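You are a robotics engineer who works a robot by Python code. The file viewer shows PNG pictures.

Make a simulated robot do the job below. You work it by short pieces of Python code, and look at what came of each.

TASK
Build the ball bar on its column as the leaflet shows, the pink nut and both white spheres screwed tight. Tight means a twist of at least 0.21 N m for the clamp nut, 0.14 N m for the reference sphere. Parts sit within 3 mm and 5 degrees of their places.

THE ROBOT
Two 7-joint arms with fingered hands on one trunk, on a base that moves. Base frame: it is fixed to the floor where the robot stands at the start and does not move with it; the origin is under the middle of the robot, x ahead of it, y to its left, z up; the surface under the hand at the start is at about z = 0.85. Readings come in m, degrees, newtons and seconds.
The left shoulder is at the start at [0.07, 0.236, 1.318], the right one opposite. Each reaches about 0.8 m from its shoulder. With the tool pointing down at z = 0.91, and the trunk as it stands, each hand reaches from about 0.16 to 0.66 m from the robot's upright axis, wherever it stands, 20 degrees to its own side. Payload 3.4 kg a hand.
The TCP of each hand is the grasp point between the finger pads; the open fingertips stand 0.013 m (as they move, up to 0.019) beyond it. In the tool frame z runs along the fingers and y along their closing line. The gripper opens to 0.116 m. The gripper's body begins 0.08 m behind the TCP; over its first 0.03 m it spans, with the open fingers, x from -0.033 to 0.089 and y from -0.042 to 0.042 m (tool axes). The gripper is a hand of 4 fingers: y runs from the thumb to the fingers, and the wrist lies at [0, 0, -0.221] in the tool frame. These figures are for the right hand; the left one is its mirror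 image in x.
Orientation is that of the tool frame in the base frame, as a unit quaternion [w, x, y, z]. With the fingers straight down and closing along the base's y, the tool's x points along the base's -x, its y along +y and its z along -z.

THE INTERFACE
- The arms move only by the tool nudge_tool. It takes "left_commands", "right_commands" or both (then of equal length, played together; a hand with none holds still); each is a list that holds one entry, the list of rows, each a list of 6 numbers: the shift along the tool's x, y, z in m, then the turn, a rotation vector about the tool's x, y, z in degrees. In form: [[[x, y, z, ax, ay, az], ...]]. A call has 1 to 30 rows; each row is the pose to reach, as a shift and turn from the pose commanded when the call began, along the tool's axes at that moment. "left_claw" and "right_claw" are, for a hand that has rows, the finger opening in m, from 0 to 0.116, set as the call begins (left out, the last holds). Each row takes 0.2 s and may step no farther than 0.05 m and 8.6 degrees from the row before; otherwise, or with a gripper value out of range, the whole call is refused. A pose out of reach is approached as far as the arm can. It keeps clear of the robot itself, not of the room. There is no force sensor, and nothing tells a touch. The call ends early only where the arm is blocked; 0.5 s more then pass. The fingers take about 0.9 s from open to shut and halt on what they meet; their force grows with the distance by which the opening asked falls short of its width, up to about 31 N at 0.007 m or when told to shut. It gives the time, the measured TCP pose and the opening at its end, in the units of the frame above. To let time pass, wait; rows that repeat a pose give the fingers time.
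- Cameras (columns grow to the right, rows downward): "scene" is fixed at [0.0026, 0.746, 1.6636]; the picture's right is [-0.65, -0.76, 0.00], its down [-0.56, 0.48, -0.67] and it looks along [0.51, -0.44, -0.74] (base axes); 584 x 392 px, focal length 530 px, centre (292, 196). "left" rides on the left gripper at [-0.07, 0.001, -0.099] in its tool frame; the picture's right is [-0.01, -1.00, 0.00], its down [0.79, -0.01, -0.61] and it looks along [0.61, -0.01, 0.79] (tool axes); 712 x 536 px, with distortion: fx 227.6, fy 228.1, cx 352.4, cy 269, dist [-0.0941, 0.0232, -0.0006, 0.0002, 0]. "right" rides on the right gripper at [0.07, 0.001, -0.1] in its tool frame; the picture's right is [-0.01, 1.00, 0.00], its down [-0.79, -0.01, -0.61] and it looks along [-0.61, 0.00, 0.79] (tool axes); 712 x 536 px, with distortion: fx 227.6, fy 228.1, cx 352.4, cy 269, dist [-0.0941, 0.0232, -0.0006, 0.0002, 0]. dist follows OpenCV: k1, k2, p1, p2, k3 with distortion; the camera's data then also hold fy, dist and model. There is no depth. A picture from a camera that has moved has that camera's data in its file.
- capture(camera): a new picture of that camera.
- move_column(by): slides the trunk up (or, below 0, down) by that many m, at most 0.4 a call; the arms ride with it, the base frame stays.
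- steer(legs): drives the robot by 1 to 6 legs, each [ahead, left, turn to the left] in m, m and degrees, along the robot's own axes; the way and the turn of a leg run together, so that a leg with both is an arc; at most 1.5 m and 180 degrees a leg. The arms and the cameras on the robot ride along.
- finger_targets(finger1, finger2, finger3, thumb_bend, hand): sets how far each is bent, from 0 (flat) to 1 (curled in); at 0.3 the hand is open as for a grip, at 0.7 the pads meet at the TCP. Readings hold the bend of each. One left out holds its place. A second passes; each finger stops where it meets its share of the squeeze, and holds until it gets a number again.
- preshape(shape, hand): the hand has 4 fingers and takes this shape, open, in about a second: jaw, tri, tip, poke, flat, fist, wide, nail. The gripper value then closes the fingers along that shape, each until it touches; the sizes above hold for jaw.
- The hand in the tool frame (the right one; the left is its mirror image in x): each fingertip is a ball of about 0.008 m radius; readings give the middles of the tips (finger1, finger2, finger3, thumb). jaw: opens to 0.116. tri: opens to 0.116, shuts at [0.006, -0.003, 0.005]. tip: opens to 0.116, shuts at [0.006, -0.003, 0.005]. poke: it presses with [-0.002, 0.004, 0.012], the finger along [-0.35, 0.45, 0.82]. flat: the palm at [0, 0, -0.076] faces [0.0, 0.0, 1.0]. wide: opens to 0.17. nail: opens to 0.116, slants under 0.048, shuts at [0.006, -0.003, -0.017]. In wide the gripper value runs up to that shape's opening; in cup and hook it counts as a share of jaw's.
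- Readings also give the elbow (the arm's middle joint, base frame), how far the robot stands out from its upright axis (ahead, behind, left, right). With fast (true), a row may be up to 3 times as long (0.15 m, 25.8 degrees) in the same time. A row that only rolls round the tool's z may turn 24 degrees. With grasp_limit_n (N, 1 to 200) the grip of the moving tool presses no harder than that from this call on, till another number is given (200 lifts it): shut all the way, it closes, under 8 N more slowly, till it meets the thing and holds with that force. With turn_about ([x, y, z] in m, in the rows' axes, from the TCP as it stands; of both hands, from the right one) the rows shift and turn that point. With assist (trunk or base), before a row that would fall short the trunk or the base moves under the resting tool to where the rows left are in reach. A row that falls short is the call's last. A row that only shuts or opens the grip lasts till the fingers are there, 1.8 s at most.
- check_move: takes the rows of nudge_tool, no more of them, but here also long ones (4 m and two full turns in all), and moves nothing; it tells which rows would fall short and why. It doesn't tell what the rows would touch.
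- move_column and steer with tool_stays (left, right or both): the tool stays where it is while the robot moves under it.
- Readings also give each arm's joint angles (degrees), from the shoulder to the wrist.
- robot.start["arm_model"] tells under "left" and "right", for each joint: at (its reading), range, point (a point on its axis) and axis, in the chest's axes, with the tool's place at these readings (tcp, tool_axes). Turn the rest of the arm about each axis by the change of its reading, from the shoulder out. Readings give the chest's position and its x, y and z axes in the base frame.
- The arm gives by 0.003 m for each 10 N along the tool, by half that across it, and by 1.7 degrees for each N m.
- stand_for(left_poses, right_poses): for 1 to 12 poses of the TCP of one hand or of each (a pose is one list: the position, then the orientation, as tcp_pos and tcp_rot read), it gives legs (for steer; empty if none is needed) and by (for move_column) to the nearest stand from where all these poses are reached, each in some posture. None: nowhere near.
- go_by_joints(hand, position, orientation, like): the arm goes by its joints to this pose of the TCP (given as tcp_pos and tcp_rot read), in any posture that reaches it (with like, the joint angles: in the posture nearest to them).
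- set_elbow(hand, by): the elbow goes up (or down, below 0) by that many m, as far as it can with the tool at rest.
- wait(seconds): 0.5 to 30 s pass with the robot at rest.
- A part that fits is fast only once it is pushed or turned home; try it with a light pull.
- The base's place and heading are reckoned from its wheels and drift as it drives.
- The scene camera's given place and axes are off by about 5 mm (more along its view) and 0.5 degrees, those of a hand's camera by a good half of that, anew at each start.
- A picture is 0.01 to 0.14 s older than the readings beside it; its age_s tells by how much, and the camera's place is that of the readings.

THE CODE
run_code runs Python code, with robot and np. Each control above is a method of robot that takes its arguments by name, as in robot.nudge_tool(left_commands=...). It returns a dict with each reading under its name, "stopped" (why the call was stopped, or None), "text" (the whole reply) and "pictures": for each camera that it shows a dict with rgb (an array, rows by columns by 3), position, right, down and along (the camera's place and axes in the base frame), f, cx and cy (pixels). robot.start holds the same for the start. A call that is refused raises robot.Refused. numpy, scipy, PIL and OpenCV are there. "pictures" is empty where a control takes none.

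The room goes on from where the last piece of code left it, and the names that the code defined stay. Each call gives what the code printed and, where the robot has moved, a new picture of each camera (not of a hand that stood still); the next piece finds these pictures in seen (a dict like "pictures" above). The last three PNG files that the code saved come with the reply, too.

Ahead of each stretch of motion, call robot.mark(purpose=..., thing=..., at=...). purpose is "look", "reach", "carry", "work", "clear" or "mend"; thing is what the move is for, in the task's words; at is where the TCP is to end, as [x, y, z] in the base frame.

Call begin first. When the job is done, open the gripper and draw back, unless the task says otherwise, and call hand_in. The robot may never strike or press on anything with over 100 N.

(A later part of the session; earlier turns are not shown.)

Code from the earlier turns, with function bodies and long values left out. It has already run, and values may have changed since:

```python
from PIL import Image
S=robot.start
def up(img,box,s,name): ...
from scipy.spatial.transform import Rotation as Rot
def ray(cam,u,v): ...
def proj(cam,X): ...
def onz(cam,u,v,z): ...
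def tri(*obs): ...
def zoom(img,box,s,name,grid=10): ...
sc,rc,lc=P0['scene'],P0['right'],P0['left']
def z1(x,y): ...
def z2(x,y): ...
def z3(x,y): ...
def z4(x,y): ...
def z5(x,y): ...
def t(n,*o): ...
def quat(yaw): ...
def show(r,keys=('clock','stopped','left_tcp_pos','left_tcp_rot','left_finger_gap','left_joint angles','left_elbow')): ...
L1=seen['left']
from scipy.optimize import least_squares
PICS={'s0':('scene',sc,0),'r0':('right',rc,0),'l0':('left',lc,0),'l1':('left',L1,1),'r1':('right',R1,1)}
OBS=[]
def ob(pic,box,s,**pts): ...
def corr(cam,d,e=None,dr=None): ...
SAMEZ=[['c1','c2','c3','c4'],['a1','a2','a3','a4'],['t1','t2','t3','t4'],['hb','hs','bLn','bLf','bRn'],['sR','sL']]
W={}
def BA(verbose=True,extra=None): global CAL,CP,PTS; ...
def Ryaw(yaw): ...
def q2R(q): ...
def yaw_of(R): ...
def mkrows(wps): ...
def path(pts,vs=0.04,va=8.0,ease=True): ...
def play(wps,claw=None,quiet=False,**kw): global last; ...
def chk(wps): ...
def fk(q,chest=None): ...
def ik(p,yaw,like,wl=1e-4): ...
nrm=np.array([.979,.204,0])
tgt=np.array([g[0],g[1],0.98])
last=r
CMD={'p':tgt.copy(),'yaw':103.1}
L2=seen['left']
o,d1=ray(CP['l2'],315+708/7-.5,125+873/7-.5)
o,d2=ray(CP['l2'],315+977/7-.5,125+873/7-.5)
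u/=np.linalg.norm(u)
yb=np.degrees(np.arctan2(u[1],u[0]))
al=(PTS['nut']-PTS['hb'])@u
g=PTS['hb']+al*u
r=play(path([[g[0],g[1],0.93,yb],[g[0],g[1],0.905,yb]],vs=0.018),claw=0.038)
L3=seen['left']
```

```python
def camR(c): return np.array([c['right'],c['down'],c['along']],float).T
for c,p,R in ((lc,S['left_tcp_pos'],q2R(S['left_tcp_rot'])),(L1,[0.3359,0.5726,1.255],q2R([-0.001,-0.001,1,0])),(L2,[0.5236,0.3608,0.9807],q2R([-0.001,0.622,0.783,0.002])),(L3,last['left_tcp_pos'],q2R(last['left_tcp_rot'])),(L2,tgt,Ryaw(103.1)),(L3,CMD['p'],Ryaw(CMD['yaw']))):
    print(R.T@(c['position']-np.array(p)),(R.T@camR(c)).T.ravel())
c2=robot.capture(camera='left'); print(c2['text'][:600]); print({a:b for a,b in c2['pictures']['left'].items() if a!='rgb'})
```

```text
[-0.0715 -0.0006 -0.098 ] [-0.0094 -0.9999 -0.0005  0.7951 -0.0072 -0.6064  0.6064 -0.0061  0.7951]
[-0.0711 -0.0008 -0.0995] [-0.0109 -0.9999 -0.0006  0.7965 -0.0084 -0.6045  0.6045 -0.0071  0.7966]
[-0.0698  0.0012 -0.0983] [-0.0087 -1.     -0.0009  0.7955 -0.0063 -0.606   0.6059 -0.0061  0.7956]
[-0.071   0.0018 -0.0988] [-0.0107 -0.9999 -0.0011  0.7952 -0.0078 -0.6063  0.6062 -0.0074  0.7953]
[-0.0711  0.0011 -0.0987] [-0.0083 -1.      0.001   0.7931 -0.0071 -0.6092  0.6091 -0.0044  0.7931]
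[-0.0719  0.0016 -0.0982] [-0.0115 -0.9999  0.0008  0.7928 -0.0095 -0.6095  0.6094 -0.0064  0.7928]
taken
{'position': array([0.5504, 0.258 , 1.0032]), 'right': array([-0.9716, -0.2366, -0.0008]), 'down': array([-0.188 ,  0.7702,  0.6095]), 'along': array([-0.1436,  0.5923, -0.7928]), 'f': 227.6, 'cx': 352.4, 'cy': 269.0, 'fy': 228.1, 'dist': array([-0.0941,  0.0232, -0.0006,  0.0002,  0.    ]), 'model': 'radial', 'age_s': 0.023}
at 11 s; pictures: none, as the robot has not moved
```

```python
MP=np.array([-0.0704,0.0008,-0.0989]); MR=np.array([[-0.0098,-1,-0.0003],[0.7948,-0.0076,-0.6068],[0.6068,-0.0062,0.7948]]).T
U_,_,V_=np.linalg.svd(MR); MR=U_@V_
def camat(p,R,base=None):
    c=dict(L3 if base is None else base); M=R@MR
    c.update(position=np.array(p)+R@MP,right=M[:,0],down=M[:,1],along=M[:,2]); return c
def fuse(c,r,p=None,yaw=None,usecmd=True):
    p=CMD['p'] if p is None else p; yaw=CMD['yaw'] if yaw is None else yaw
    Rs=[q2R(r['left_tcp_rot']),camR(c)@MR.T]+([Ryaw(yaw)] if usecmd else [])
    R=Rot.from_matrix(Rs).mean().as_matrix()
    ps=[np.array(r['left_tcp_pos']),c['position']-R@MP]+([p] if usecmd else [])
    pp=np.mean(ps,0); cc=camat(pp,R,c); cc['tp']=pp; cc['tR']=R; return cc
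PICS['l2']=('left',fuse(L2,{'left_tcp_pos':[0.5236,0.3608,0.9807],'left_tcp_rot':[-0.001,0.622,0.783,0.002]},tgt,103.1),1)
PICS['l3']=('left',fuse(L3,last),1)
ob('l3',(280,190),6.5,hb=(517,356),hs=(511,541),c4=(298,948),bLf=(411,1008),bLn=(579,1008))
ob('l3',(300,20),8,eR=(541,166))
ob('s0',(215,170),7,eR=(651,84))
def sphere_dir(cam,box,s,pts):
    D=np.array([ray(cam,box[0]+x/s-.5,box[1]+y/s-.5)[1] for x,y in pts])
    n=np.linalg.lstsq(D,np.ones(len(D)),rcond=None)[0]; ca=1/np.linalg.norm(n); n*=ca
    return proj(cam,cam['position']+n),np.sqrt(1-ca*ca)
uv,sa=sphere_dir(L3,(480,40),7,[(116,540),(360,803),(890,270),(670,80),(440,140),(700,672),(200,350),(200,745),(830,130),(830,515)])
print(uv,0.019/sa); OBS.append(('l3','sR',*uv))
TIPOBS=[((-0.019,-0.026,0.005),(404.9,219.0)),((-0.019,0.026,0.005),(309.8,218.3)),((0.019,-0.026,0.005),(396.4,273.5)),((0.019,0.026,0.005),(316.3,273.3))]
def toolcam(d=None): return corr(camat(np.zeros(3),np.eye(3)),CAL['left'] if d is None else d)
print([proj(toolcam(),a)-b for a,b in TIPOBS])
def BA(verbose=True,extra=None,only=None):
    global CAL,PTS,CP
    pics=list(PICS); names=sorted({o[1] for o in OBS if sum(1 for p in OBS if p[1]==o[1])>1})
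    obs=[o for o in OBS if o[1] in names]
    X0=[PTS[n] if n in PTS else tri(*[(PICS[o[0]][1],o[2],o[3]) for o in obs if o[1]==n])[0] for n in names]
    cn=['scene','right','left']; npz=len(pics)
    def unpack(x):
        cal={c:x[6*i:6*i+6] for i,c in enumerate(cn)}; dr=x[18:21]; e=x[21:21+6*npz].reshape(-1,6); X=x[21+6*npz:].reshape(-1,3)
        cp={p:corr(PICS[p][1],cal[PICS[p][0]],e[i],dr if PICS[p][2]==0 else None) for i,p in enumerate(pics)}
        return cal,dr,e,dict(zip(names,X)),cp
    byp={p:[o for o in obs if o[0]==p] for p in pics}
    es=np.array([np.r_[[.0004]*3,[.0012]*3] if 'tp' in PICS[p][1] else np.r_[[.0007]*3,[.0018]*3] for p in pics])
    def f(x):
        cal,dr,e,X,cp=unpack(x); r=[]
        for p in pics:
            if byp[p]:
                w=np.array([W.get((p,o[1]),0.5) for o in byp[p]])[:,None]
                r.append(((np.atleast_2d(proj(cp[p],[X[o[1]] for o in byp[p]]))-np.array([o[2:] for o in byp[p]]))/w).ravel())
        r.append(cal['scene']/np.r_[.005,.005,.008,[np.radians(.5)]*3])
        for c in cn[1:]: r.append(cal[c]/np.r_[.003,.003,.004,[np.radians(.3)]*3])
        r.append(dr/[.003,.003,.004]); r.append((e/es).ravel())
        r.append(((proj(toolcam(cal['left']),[a for a,b in TIPOBS])-np.array([b for a,b in TIPOBS]))/0.8).ravel())
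        for g in SAMEZ:
            z=np.array([X[n][2] for n in g if n in X]); 
            if len(z): r.append((z-z.mean())/.0003)
        if extra: r.append(np.array(extra(X,cal,cp)))
        return np.concatenate(r)
    s=least_squares(f,np.r_[np.zeros(21+6*npz),np.ravel(X0)],x_scale=1e-3,loss='soft_l1',f_scale=2)
    CAL,dr,e,PTS,CP=unpack(s.x)
    C=np.linalg.inv(s.jac.T@s.jac); sd=np.sqrt(np.diag(C))
    if verbose:
        print('cost',s.cost,'drift',dr)
        for i,c in enumerate(cn): print(c,CAL[c][:3]*1000,np.degrees(CAL[c][3:]),'sd',sd[6*i:6*i+3]*1000,np.degrees(sd[6*i+3:6*i+6]))
        for i,n in enumerate(names):
            if only and n not in only: continue
            res=max(np.linalg.norm(proj(CP[o[0]],PTS[n])-o[2:]) for o in obs if o[1]==n)
            print(n,PTS[n],np.round(sd[21+6*npz+3*i:][:3]*1000,1),round(res,1))
        print('tips',np.round([proj(toolcam(),a)-b for a,b in TIPOBS],1).tolist())
BA()
```

```text
[543.8997 109.677 ] 0.1491426098526973
[array([4.7222, 2.7403]), array([-1.2968,  2.5168]), array([3.6022, 5.2854]), array([-1.1268,  4.8162])]
cost 32.99447437908212 drift [-0.0025 -0.0008  0.001 ]
scene [-1.169  -5.6734  8.3872] [ 0.1226  0.0357 -0.178 ] sd [3.4565 3.7564 2.5476] [0.2266 0.2168 0.2259]
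right [0.3119 2.3835 0.6046] [ 0.261  -0.0182  0.1032] sd [1.3854 1.8781 2.0498] [0.2188 0.1968 0.182 ]
left [-1.8347  5.0124 -8.3764] [-0.0397 -0.3101  0.1138] sd [0.4564 0.3762 0.9348] [0.116  0.1598 0.1318]
a1 [0.4639 0.613  0.9505] [1.  0.9 1.4] 0.5
a2 [0.4375 0.6083 0.9506] [1.  0.9 1.4] 1.0
a3 [0.4274 0.6587 0.9506] [1.1 1.  1.4] 0.8
a4 [0.454  0.6644 0.9505] [1.1 1.  1.4] 0.2
bLf [0.5165 0.4489 0.8828] [0.6 0.8 1.1] 0.3
bLn [0.4917 0.4431 0.8828] [0.6 0.8 1.1] 1.1
bRn [0.5425 0.2203 0.8829] [0.8 0.9 1.1] 0.2
c1 [0.3874 0.4348 0.8608] [0.7 0.8 1.2] 0.4
c2 [0.4446 0.1821 0.8609] [0.7 0.8 1.2] 0.5
c3 [0.5897 0.2152 0.861 ] [1.  1.  1.2] 0.4
c4 [0.5331 0.4679 0.8612] [0.7 0.9 1.2] 0.7
eR [0.5514 0.2369 0.8946] [0.5 0.7 2.2] 0.4
hb [0.5297 0.3343 0.883 ] [0.5 0.6 1.1] 0.4
hs [0.5244 0.3577 0.883 ] [0.5 0.7 1.1] 0.2
nut [0.4903 0.3165 0.8786] [0.5 0.6 1.3] 0.2
peg [0.4499 0.3167 0.863 ] [0.6 0.7 1.3] 0.4
pt [0.4492 0.6208 0.9593] [1.  0.9 1.6] 0.2
sL [0.4319 0.3941 0.8938] [0.6 0.7 1.1] 0.9
sR [0.4675 0.2384 0.8939] [0.6 0.6 1.1] 0.5
st [0.4452 0.6443 0.9762] [1.  1.  1.6] 0.1
t1 [0.4671 0.5874 0.8548] [1.  1.  1.4] 0.5
t2 [0.4435 0.5831 0.8548] [1.  1.  1.4] 0.2
t3 [0.4213 0.701  0.8548] [1.3 1.2 1.4] 0.3
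t4 [0.4456 0.7056 0.8548] [1.4 1.2 1.4] 0.1
tips [[0.5, -0.2], [-0.5, -0.2], [0.5, 0.3], [-0.6, 0.0]]
at 11 s; pictures: none, as the robot has not moved
```

```python
def zon(cam,X,uv):
    o,d=ray(cam,*uv); t=(np.array(X[:2])-o[:2])@d[:2]/(d[:2]@d[:2]); return o+t*d
print('bar bottom scene',zon(CP['s0'],PTS['bLn'],z1(203,636)), 'right',zon(CP['r0'],PTS['bRn'],z2(118,648)),zon(CP['r0'],PTS['bLn'],z2(862,497)))
b=onz(CP['l3'],280+689/6.5-.5,190+677/6.5-.5,0.861); print(b,zon(CP['l3'],b,(280+695/6.5-.5,190+720/6.5-.5)))
g=PTS['hb']+al*u; print(g)
```

```text
bar bottom scene [0.492  0.4436 0.8736] right [0.5433 0.2198 0.873 ] [0.4917 0.4432 0.8728]
[0.489  0.3926 0.861 ] [0.4891 0.3927 0.8695]
[0.5316 0.3259 0.883 ]
at 11 s; pictures: none, as the robot has not moved
```

```python
robot.mark(purpose='reach',thing='ball bar',at=[float(g[0]),float(g[1]),0.884])
r=play(path([[g[0],g[1],0.884,yb]],vs=0.009))
r=play([[g[0],g[1],0.884,yb]],claw=0.0)
print(r['left_fingertips'],r['left_bend'])
```

```text
t 11.9 stop None cmd [0.5316 0.3259 0.884 ] 103.0 dev mm [0.3 0.8 0.5] dyaw 0.05 tilt [0.05 0.25] gap 0.038 q [65.9, 22.0, -92.4, 70.2, -108.1, 72.1, -115.4]
t 13.1 stop None cmd [0.5316 0.3259 0.884 ] 103.0 dev mm [0.3 0.8 0.1] dyaw 0.05 tilt [0.05 0.25] gap 0.0225 q [65.9, 22.0, -92.4, 70.2, -108.1, 72.1, -115.4]
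[[-0.0198, 0.0191, 0.0052], [0.0194, 0.0179, 0.0051], [0.0185, -0.0172, 0.0042], [-0.0188, -0.0163, 0.0036]] [0.63, 0.63, 0.64, 0.63]
at 13 s; pictures: scene, left
```

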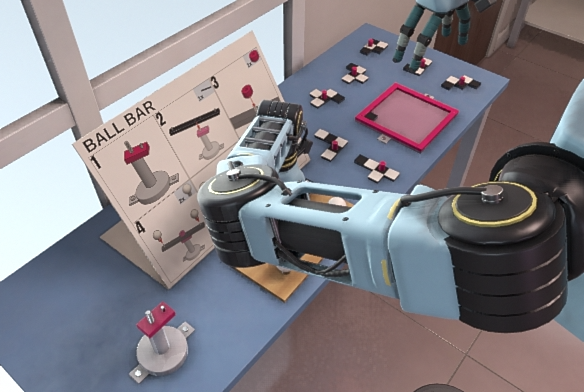

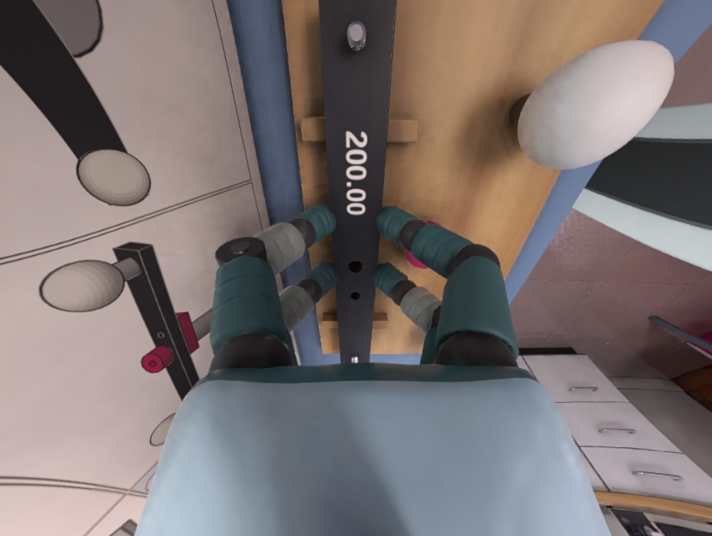

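```python
L4=seen['left']; PICS['l4']=('left',fuse(L4,last),1)
im=np.clip((L4['rgb']/255.)**0.7*255,0,255).astype(np.uint8)
zoom(im,(280,195,440,370),6.5,'a.png')
zoom(im,(290,10,430,150),7,'b.png')
uc=(PTS['a3']+PTS['a4']-PTS['a1']-PTS['a2']); uc[2]=0; uc/=np.linalg.norm(uc); yc=np.degrees(np.arctan2(-uc[1],-uc[0]))%360; print(yc)
ut=(PTS['t3']+PTS['t4']-PTS['t1']-PTS['t2']); print(np.degrees(np.arctan2(-ut[1],-ut[0]))%360)
nc=np.array([uc[1],-uc[0],0])
hov=PTS['st']+0.0087*uc-0.035*nc; hov[2]=1.005
w=path([[g[0],g[1],0.93,yb],[g[0]-.035,g[1]+.02,1.0,yb+8],[.44,.47,1.02,yb+90],[*hov,yc]],vs=[.02,.035,.04,.04]); print(len(w))
# clearance of the bar ends from the leaflet
for p in w[::2]:
    d=np.array([np.cos(np.radians(p[3])),np.sin(np.radians(p[3])),0])
    print(p,[round((p[2]-.85)*.51-((p[:3]+s*d)-[.540,.582,0])@nrm,3) for s in (-.11,.125)])
chk(w[:30])
```

```text
281.07178474266925
280.4710757317638
27
[  0.5316   0.3259   0.8939 103.028 ] [np.float64(0.08), np.float64(0.086)]
[  0.5288   0.3275   0.9357 103.6757] [np.float64(0.103), np.float64(0.111)]
[  0.4986   0.3448   0.996  110.5719] [np.float64(0.147), np.float64(0.182)]
[  0.4864   0.3684   1.0036 125.8914] [np.float64(0.129), np.float64(0.226)]
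[  0.4754   0.3925   1.0075 141.8073] [np.float64(0.111), np.float64(0.263)]
[  0.4644   0.4166   1.0114 157.7232] [np.float64(0.099), np.float64(0.294)]
[  0.4534   0.4407   1.0153 173.6392] [np.float64(0.093), np.float64(0.317)]
[  0.4424   0.4647   1.0192 189.5551] [np.float64(0.096), np.float64(0.331)]
[  0.4356   0.4949   1.0179 205.4711] [np.float64(0.099), np.float64(0.327)]
[  0.4301   0.5267   1.0152 221.387 ] [np.float64(0.107), np.float64(0.312)]
[  0.4245   0.5585   1.0125 237.3029] [np.float64(0.124), np.float64(0.288)]
[  0.4189   0.5904   1.0097 253.2189] [np.float64(0.146), np.float64(0.258)]
[  0.4134   0.6222   1.007  269.1348] [np.float64(0.172), np.float64(0.223)]
[  0.4092   0.6461   1.005  281.0718] [np.float64(0.193), np.float64(0.196)]
every row is in reach
left fingertips at the last pose, as now bent (base frame): [[0.387, 0.661, 1.0], [0.395, 0.624, 1.0], [0.43, 0.631, 1.001], [0.421, 0.668, 1.002]]
at 13 s; pictures: scene, a.png, b.png
```

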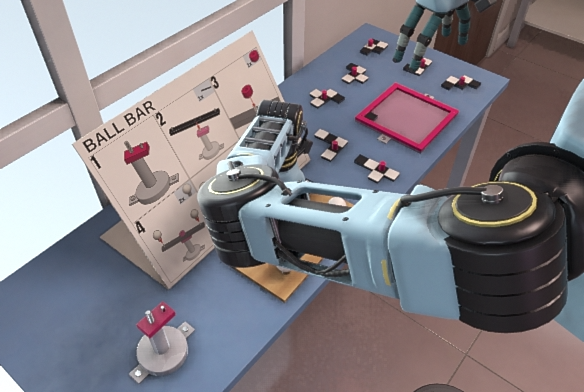

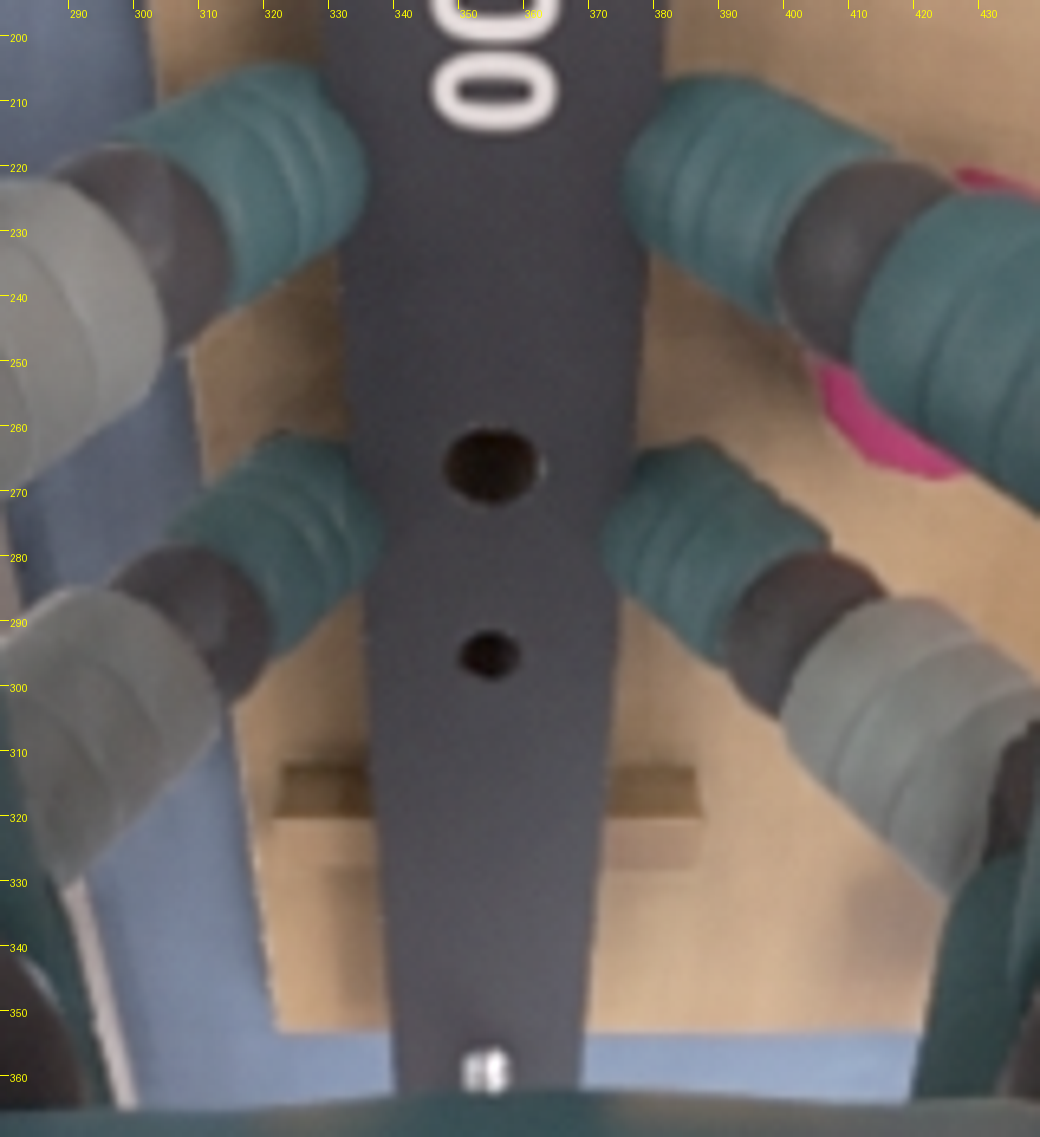

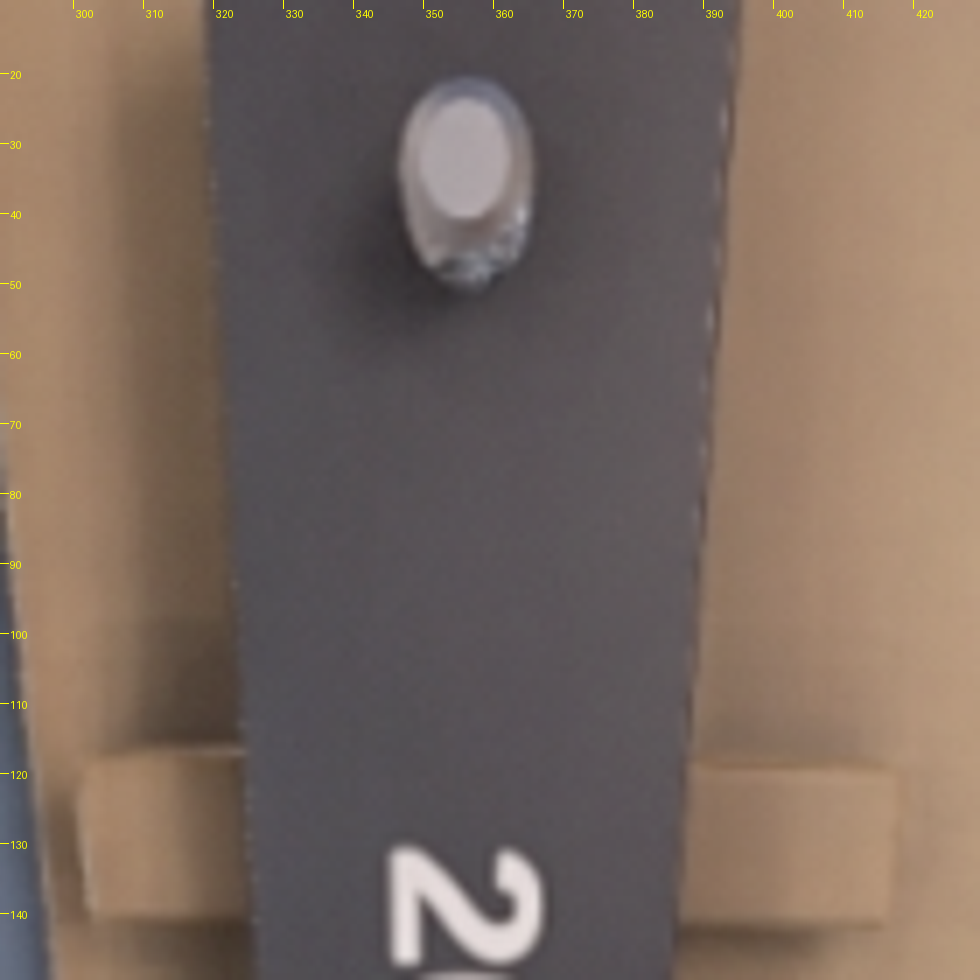

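```python
hov=PTS['st']-0.058*uc-0.036*nc; hov[2]=1.008
fin=PTS['st']+0.0087*uc
robot.mark(purpose='carry',thing='ball bar',at=[float(fin[0]),float(fin[1]),0.962])
w=path([[g[0],g[1],0.93,yb],[g[0]-.035,g[1]+.02,1.0,yb+8],[.44,.46,1.02,yb+90],[*hov,yc]],vs=[.018,.035,.04,.04]); print(len(w))
r=play(w)
print(r['left_fingertips'],r['left_bend'])
```

```text
28
t 20.0 stop None cmd [0.421  0.5804 1.008 ] 281.1 dev mm [-0.3  1.9 -0.4] dyaw -0.04 tilt [-0.15 -0.18] gap 0.0229 q [61.4, 80.6, -75.2, 113.9, -99.6, 79.5, 44.5]
[[-0.0187, 0.0182, 0.0033], [0.0187, 0.0179, 0.0044], [0.0185, -0.0172, 0.0042], [-0.0189, -0.0183, 0.003]] [0.63, 0.63, 0.64, 0.62]
at 20 s; pictures: scene, left
```

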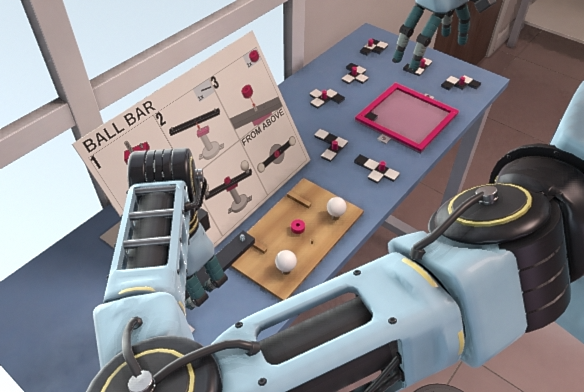

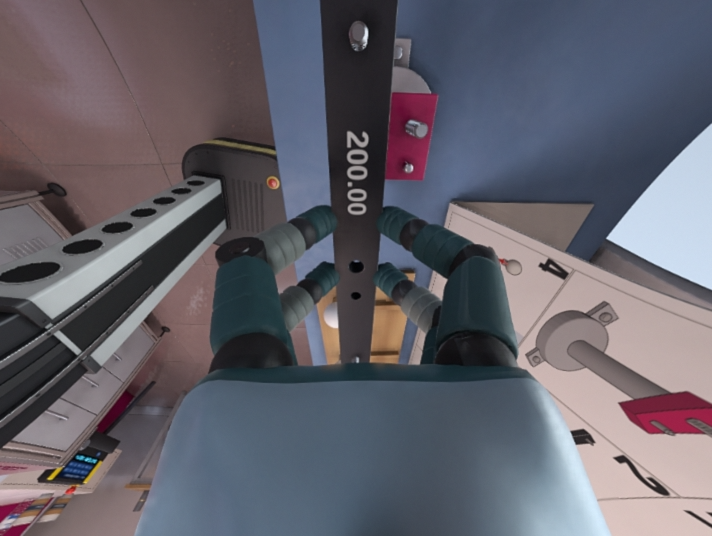

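```python
L5=seen['left']; PICS['l5']=('left',fuse(L5,last),1); print(PICS['l5'][1]['tp']-CMD['p'],L5['position']-camat(CMD['p'],Ryaw(CMD['yaw']))['position'])
def gam(im,g=0.7): return np.clip((im/255.)**g*255,0,255).astype(np.uint8)
zoom(L5['rgb'],(370,80,450,190),10,'a.png')
zoom(gam(L5['rgb']),(280,195,440,370),6.5,'b.png')
zoom(gam(L5['rgb']),(290,10,430,150),7,'c.png')
```

```text
[ 0.0001  0.0002 -0.0005] [ 0.0008 -0.0012 -0.0013]
at 20 s; pictures: a.png, b.png, c.png
```

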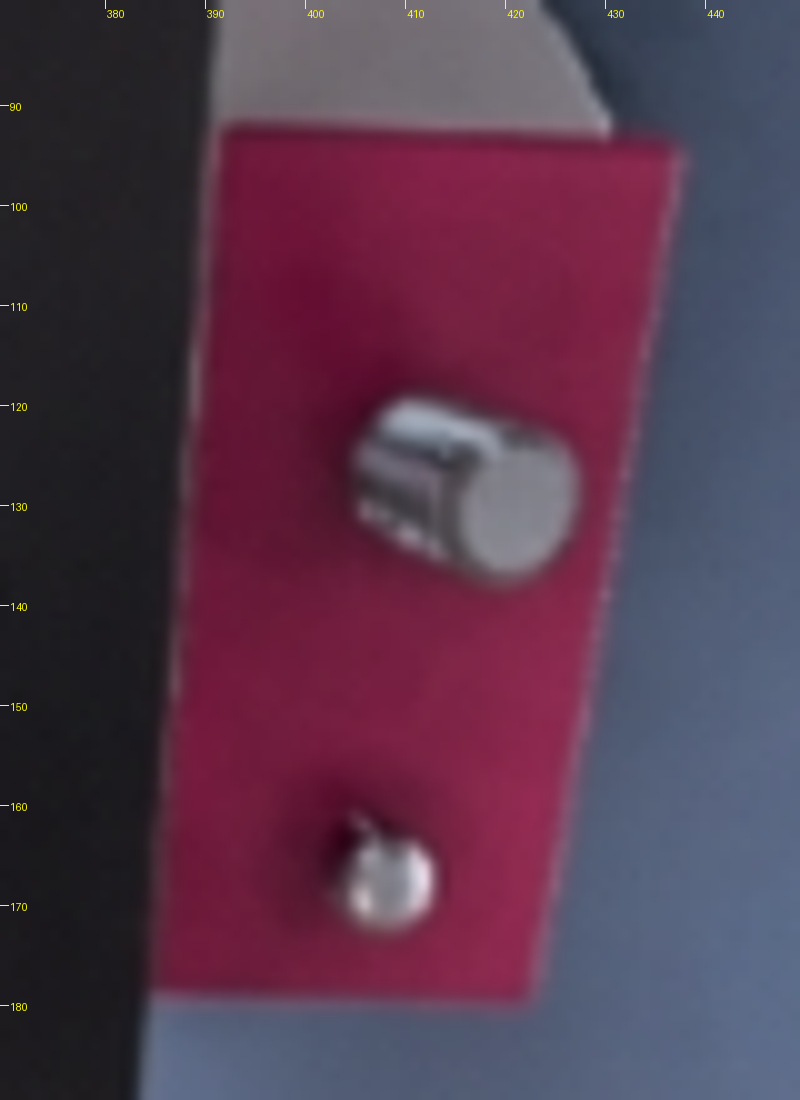

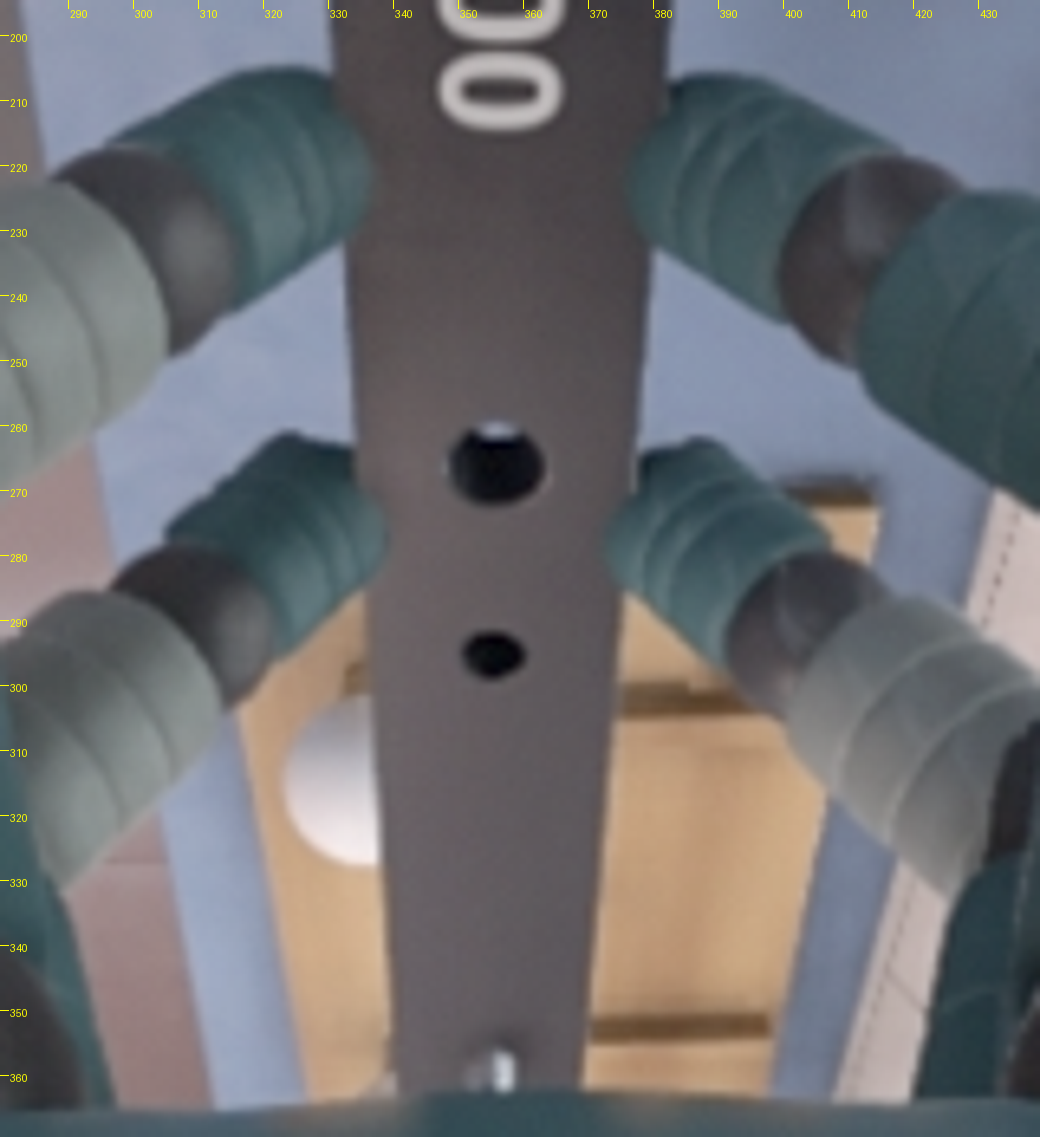

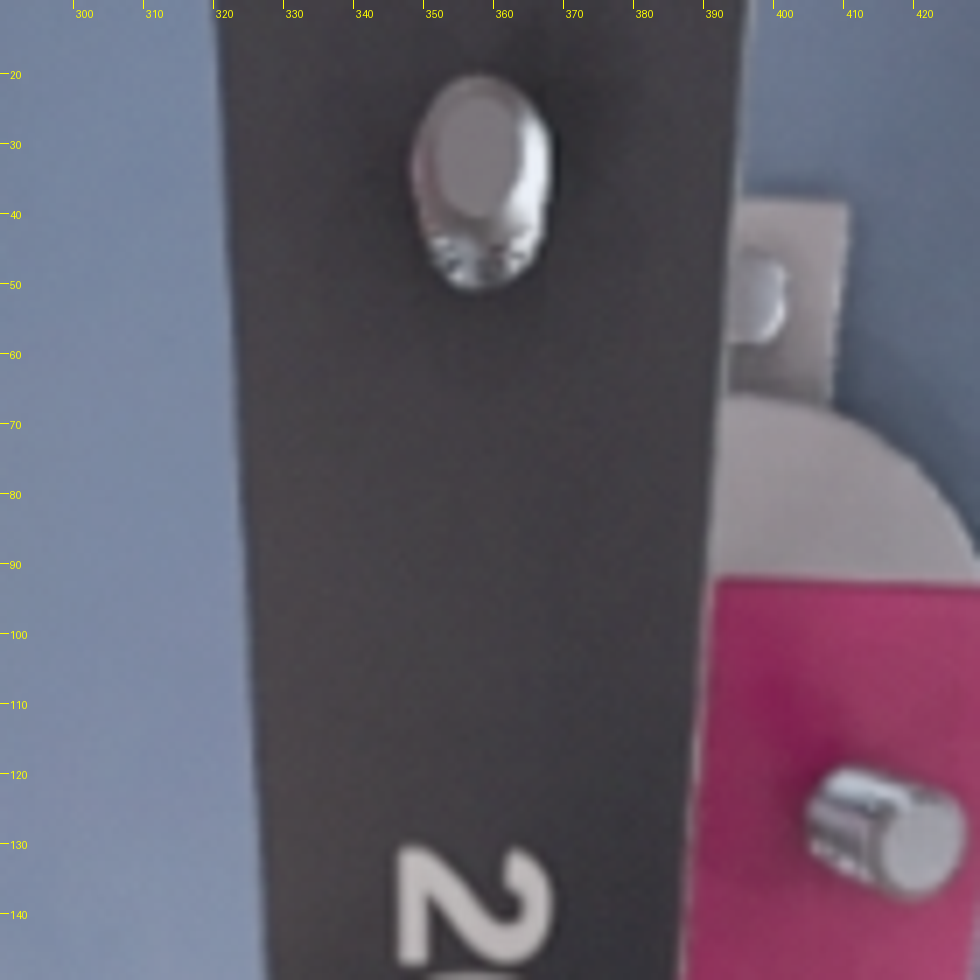

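```python
ob('l5',(370,80),10,st=(518,503),pt=(388,883),a1=(534,1003),a4=(688,145))
ob('l5',(290,10),7,t4=(851,203))
ob('l4',(280,195),6.5,c4=(277,1031))
uv,sa=sphere_dir(L5,(280,195),6.5,[(285,782),(305,728),(355,698),(305,838),(360,864)]); print(uv,.019/sa)
BA(only=['st','pt','a1','a2','a3','a4','hb','hs','nut','sL','sR','eR','c1','t1','t4'])
tc=toolcam()
zt=PICS['l4'][1]['tp'][2]-PTS['hb'][2]; print('bar top in tool z',zt)
for nm,hb_,hs_,e_ in (('l4',(494,467),(490,656),(465,158)),('l5',(497,466),(494,656),(479,155))):
    HB=onz(tc,280+hb_[0]/6.5-.5,195+hb_[1]/6.5-.5,zt); HS=onz(tc,280+hs_[0]/6.5-.5,195+hs_[1]/6.5-.5,zt)
    ER=onz(tc,290+e_[0]/7-.5,10+e_[1]/7-.5,zt-0.012)
    print(nm,HB,HS,ER,np.linalg.norm(HS-HB),np.linalg.norm((ER-HB)[:2]),np.degrees(np.arctan2((HS-ER)[1],(HS-ER)[0])))
d=PTS['pt']-PTS['st']; print(np.linalg.norm(d[:2]),np.degrees(np.arctan2(d[1],d[0]))%360)
d=PTS['a1']-PTS['a4']; print(np.linalg.norm(d[:2]),np.degrees(np.arctan2(d[1],d[0]))%360)
d=PTS['t1']-PTS['t4']; print(np.linalg.norm(d[:2]),np.degrees(np.arctan2(d[1],d[0]))%360)
c=CP['l5']
for n,a,b,z in (('stud top',(458,510),(580,495),PTS['st'][2]),('pin',(343,883),(434,883),PTS['pt'][2])):
    print(n,np.linalg.norm(onz(c,370+a[0]/10-.5,80+a[1]/10-.5,z)-onz(c,370+b[0]/10-.5,80+b[1]/10-.5,z)))
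for n,a,b in (('hb',(447,466),(547,466)),('hs',(462,656),(526,656)),('bar',(356,466),(638,466))):
    print(n,np.linalg.norm(onz(tc,280+a[0]/6.5-.5,195+a[1]/6.5-.5,zt)-onz(tc,280+b[0]/6.5-.5,195+b[1]/6.5-.5,zt)))
```

```text
[336.0532 314.5682] 0.34704384052588894
cost 38.889740635439324 drift [-0.0025 -0.0007  0.0011]
scene [-1.3299 -4.0313  8.2479] [ 0.1762  0.0297 -0.3047] sd [3.328  3.3956 2.3807] [0.2126 0.2096 0.2049]
right [0.2723 2.3808 0.9784] [0.2485 0.0286 0.0192] sd [1.3683 1.8252 2.0369] [0.2171 0.1909 0.1665]
left [-1.9706  5.0483 -7.623 ] [-0.0147 -0.2199  0.0308] sd [0.4347 0.3662 0.7464] [0.1074 0.1223 0.1144]
a1 [0.4632 0.6139 0.9492] [0.6 0.5 1. ] 0.6
a2 [0.4367 0.6089 0.9493] [0.7 0.6 1. ] 1.0
a3 [0.4265 0.6593 0.9494] [0.7 0.7 1. ] 0.7
a4 [0.4536 0.6649 0.9493] [0.7 0.5 1. ] 0.8
c1 [0.3869 0.435  0.8601] [0.5 0.6 0.8] 0.4
eR [0.5515 0.2373 0.8939] [0.5 0.7 2. ] 0.4
hb [0.5295 0.3348 0.8822] [0.4 0.5 0.8] 0.4
hs [0.5242 0.3582 0.8822] [0.4 0.5 0.8] 0.2
nut [0.4902 0.3169 0.8778] [0.4 0.5 1. ] 0.2
pt [0.4481 0.6214 0.9583] [0.6 0.5 1.2] 0.4
sL [0.4316 0.3944 0.893 ] [0.4 0.5 0.8] 0.9
sR [0.4675 0.2387 0.8932] [0.6 0.5 0.8] 0.6
st [0.444  0.6451 0.975 ] [0.6 0.5 1.2] 0.5
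t1 [0.4663 0.5879 0.8539] [0.7 0.7 1.1] 0.6
t4 [0.4441 0.7059 0.8539] [0.8 0.7 1.1] 0.4
tips [[0.8, -0.4], [-0.8, -0.5], [0.6, 0.4], [-1.0, 0.0]]
bar top in tool z 0.001743254866724997
l4 [0.0108 0.0006 0.0017] [0.035  0.0006 0.0017] [-0.0902  0.0021 -0.0103] 0.024129975322720796 0.10102309657793658 -0.6470228552985814
l5 [0.0107 0.0003 0.0017] [0.035  0.0002 0.0017] [-0.0903  0.0014 -0.0103] 0.024243981875986823 0.10100639825693292 -0.5462920521147514
0.02404425038919325 279.80069436230144
0.05190779042614897 280.6529484304931
0.1200495006304436 280.64373178882374
stud top 0.00665013262954211
pin 0.006050317686210247
hb 0.009250277822890533
hs 0.006565680367100288
bar 0.026105187750835535
at 20 s; pictures: none, as the robot has not moved
```

```python
HBt=np.array([0.0099,0.0003,0]); yp=280.05
ST=PTS['st'].copy()
fin=ST-Ryaw(yp)@HBt; print(fin)
robot.mark(purpose='carry',thing='ball bar',at=[float(fin[0]),float(fin[1]),0.960])
w=np.vstack([path([[fin[0],fin[1],1.0,yp]],vs=0.02),[[fin[0],fin[1],z,yp] for z in (0.995,0.991,0.988,0.986,0.984,0.982,0.980)]])
r=play(w)
L6=seen['left'] if False else r['pictures'].get('left') or robot.capture(camera='left')['pictures']['left']
zoom(gam(L6['rgb']),(280,195,440,370),6.5,'b.png')
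```

```text
[0.4426 0.6549 0.975 ]
t 22.9 stop None cmd [0.4426 0.6549 0.98  ] 280.1 dev mm [0.7 0.1 7.9] dyaw -0.23 tilt [ 0.25 -0.06] gap 0.0242 q [59.0, 80.5, -74.6, 98.7, -97.3, 75.6, 28.2]
at 23 s; pictures: scene, left, b.png
```

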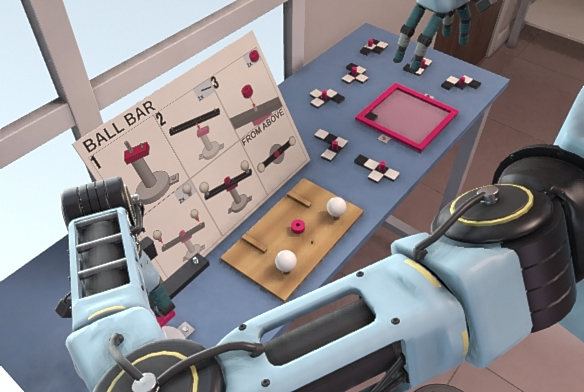

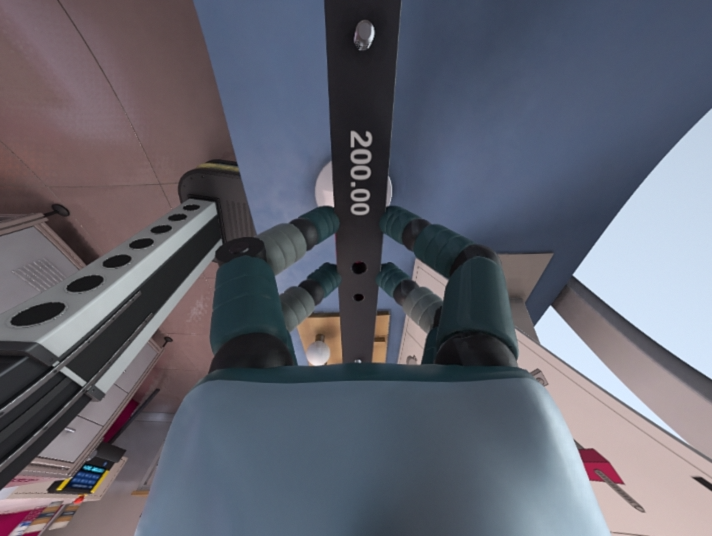

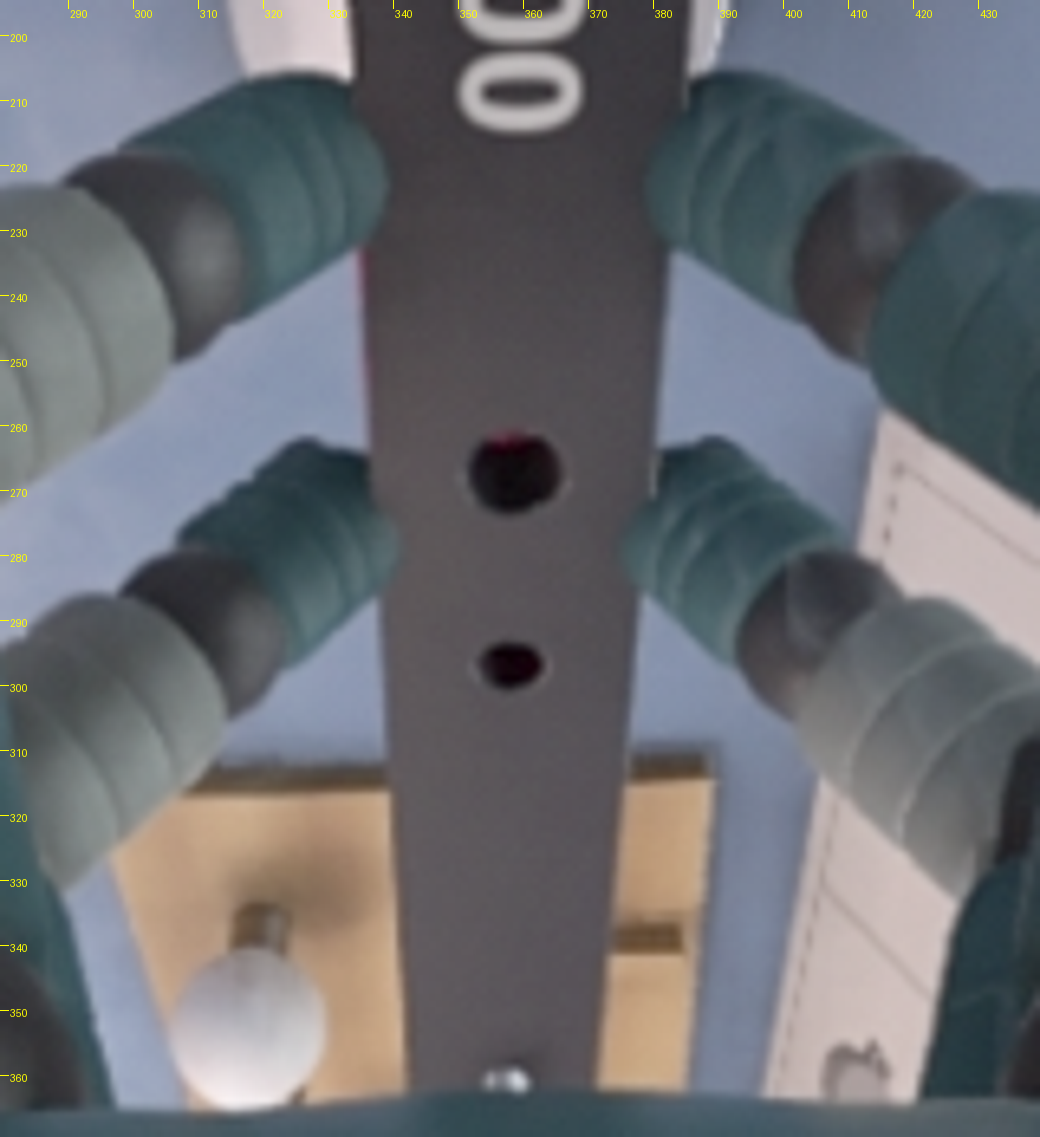

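```python
print(last['left_fingertips'],last['left_bend'])
c6=fuse(L6,last,usecmd=False); print(c6['tp'],yaw_of(c6['tR']),np.degrees(c6['tR'][:2,2]))
C6=corr(c6,CAL['left'])
from PIL import ImageDraw
def overlay(img,box,s,name,pts,g=0.7):
    zoom(gam(img,g),box,s,name); im=Image.open(name); d=ImageDraw.Draw(im)
    for P,col in pts:
        for u_,v_ in np.atleast_2d(P):
            x=(u_-box[0]+.5)*s;y=(v_-box[1]+.5)*s; d.ellipse([x-1,y-1,x+1,y+1],fill=col)
    im.save(name)
def seg(a,b,n=25): return np.linspace(a,b,n)
def circ(c,r_,n=60): t=np.linspace(0,2*np.pi,n,endpoint=False); return np.array(c)+r_*np.c_[np.cos(t),np.sin(t),0*t]
cen=(PTS['t1']+PTS['t2']+PTS['t3']+PTS['t4'])/4; print(cen)
sad=np.vstack([seg(PTS[a],PTS[b]) for a,b in (('a1','a2'),('a2','a3'),('a3','a4'),('a4','a1'))])
overlay(L6['rgb'],(295,140,420,310),7,'a.png',[(proj(C6,sad),(255,255,0)),(proj(C6,circ(ST,.004,20)),(0,255,0)),(proj(C6,circ([cen[0],cen[1],.864],.04)),(255,0,0))])
zoom(gam(L6['rgb']),(290,10,430,150),7,'c.png')
for a,b in (((515,473),(511,665)),):
    print(onz(tc,280+a[0]/6.5-.5,195+a[1]/6.5-.5,.0008),onz(tc,280+b[0]/6.5-.5,195+b[1]/6.5-.5,.0008))
print('stud in tool',c6['tR'].T@(ST-c6['tp']))
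```

```text
[[-0.0193, 0.0163, 0.0034], [0.0184, 0.0159, 0.0029], [0.0184, -0.0179, 0.0047], [-0.0188, -0.0178, 0.004]] [0.64, 0.65, 0.63, 0.62]
[0.4439 0.654  0.988 ] -80.18508343937856 [ 0.1744 -0.0975]
[0.4433 0.6447 0.8539]
[ 0.0108 -0.0013  0.0008] [ 0.0353 -0.0015  0.0008]
stud in tool [0.0088 0.0015 0.013 ]
at 23 s; pictures: a.png, c.png
```

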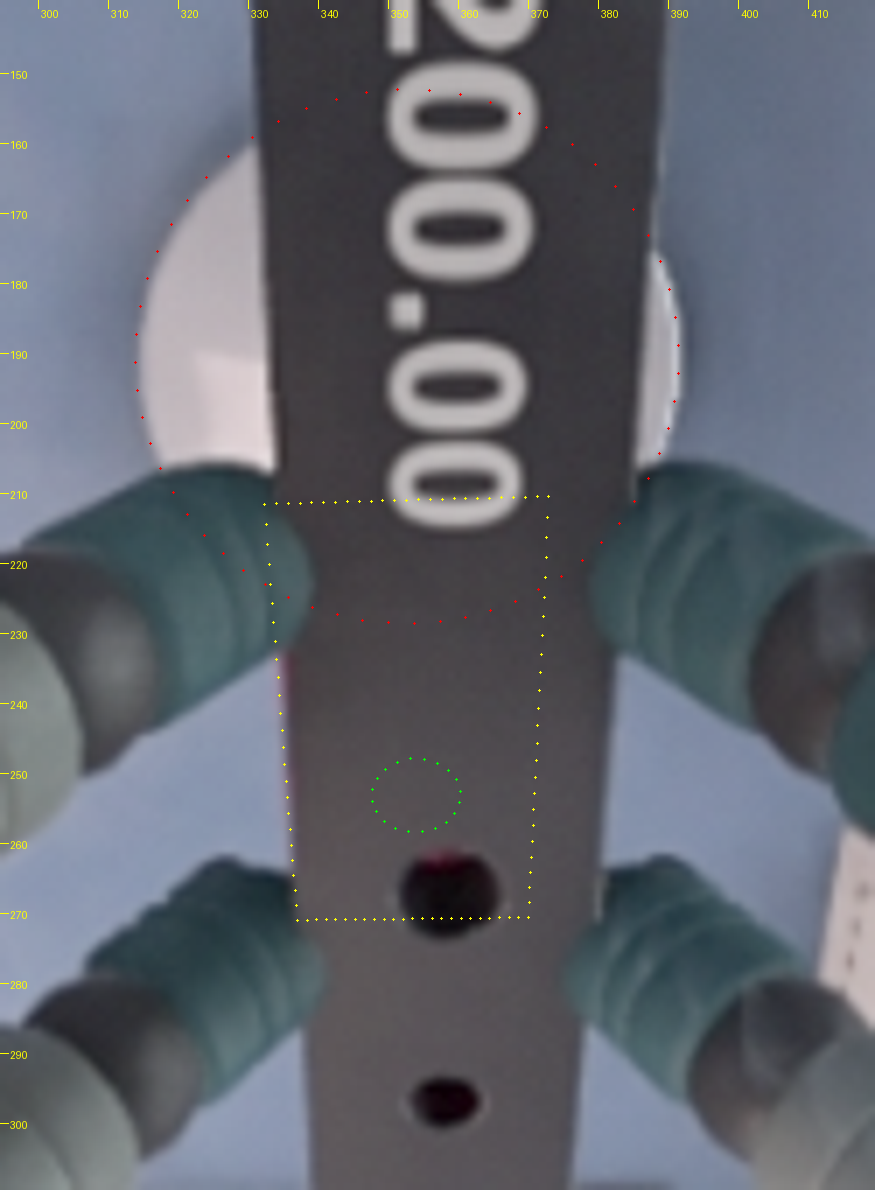

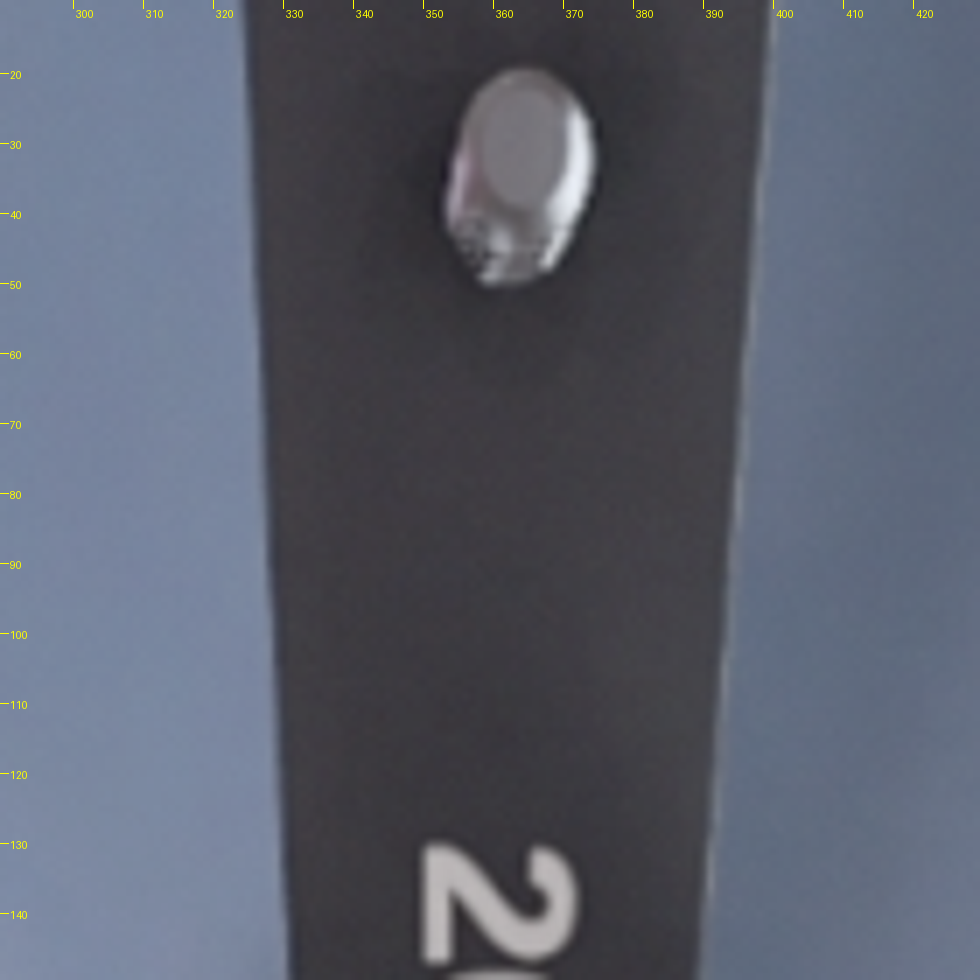

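```python
ST=np.array([0.4434,0.6447,0.977])
fin=ST-Ryaw(yp)@np.array([0.0102,0.0,0]); print(fin)
robot.mark(purpose='mend',thing='ball bar',at=[float(fin[0]),float(fin[1]),0.990])
r=play([[CMD['p'][0],CMD['p'][1],0.986,yp],[fin[0],fin[1],0.990,yp]])
def cap(n='left'): return robot.capture(camera=n)['pictures'][n]
L7=cap(); c7=fuse(L7,last); C7=corr(c7,CAL['left']); print(c7['tp'],last['left_fingertips'])
overlay(L7['rgb'],(295,140,420,310),7,'a.png',[(proj(C7,sad),(255,255,0)),(proj(C7,circ(ST,.004,20)),(0,255,0)),(proj(C7,circ([cen[0],cen[1],.864],.04)),(255,0,0))])
zoom(gam(L7['rgb']),(280,195,440,370),6.5,'b.png')
zoom(gam(L7['rgb']),(290,10,430,150),7,'c.png')
```

```text
[0.4416 0.6547 0.977 ]
t 24.0 stop None cmd [0.4416 0.6547 0.99  ] 280.1 dev mm [ 1.   0.1 -0.7] dyaw -0.15 tilt [-0.01  0.16] gap 0.0242 q [59.1, 81.1, -74.3, 99.8, -97.3, 76.2, 28.7]
[0.4424 0.6543 0.9898] [[-0.0186, 0.0168, 0.0049], [0.0184, 0.0172, 0.0034], [0.0184, -0.0179, 0.0047], [-0.0197, -0.0174, 0.0028]]
at 24 s; pictures: scene, a.png, b.png, c.png
```

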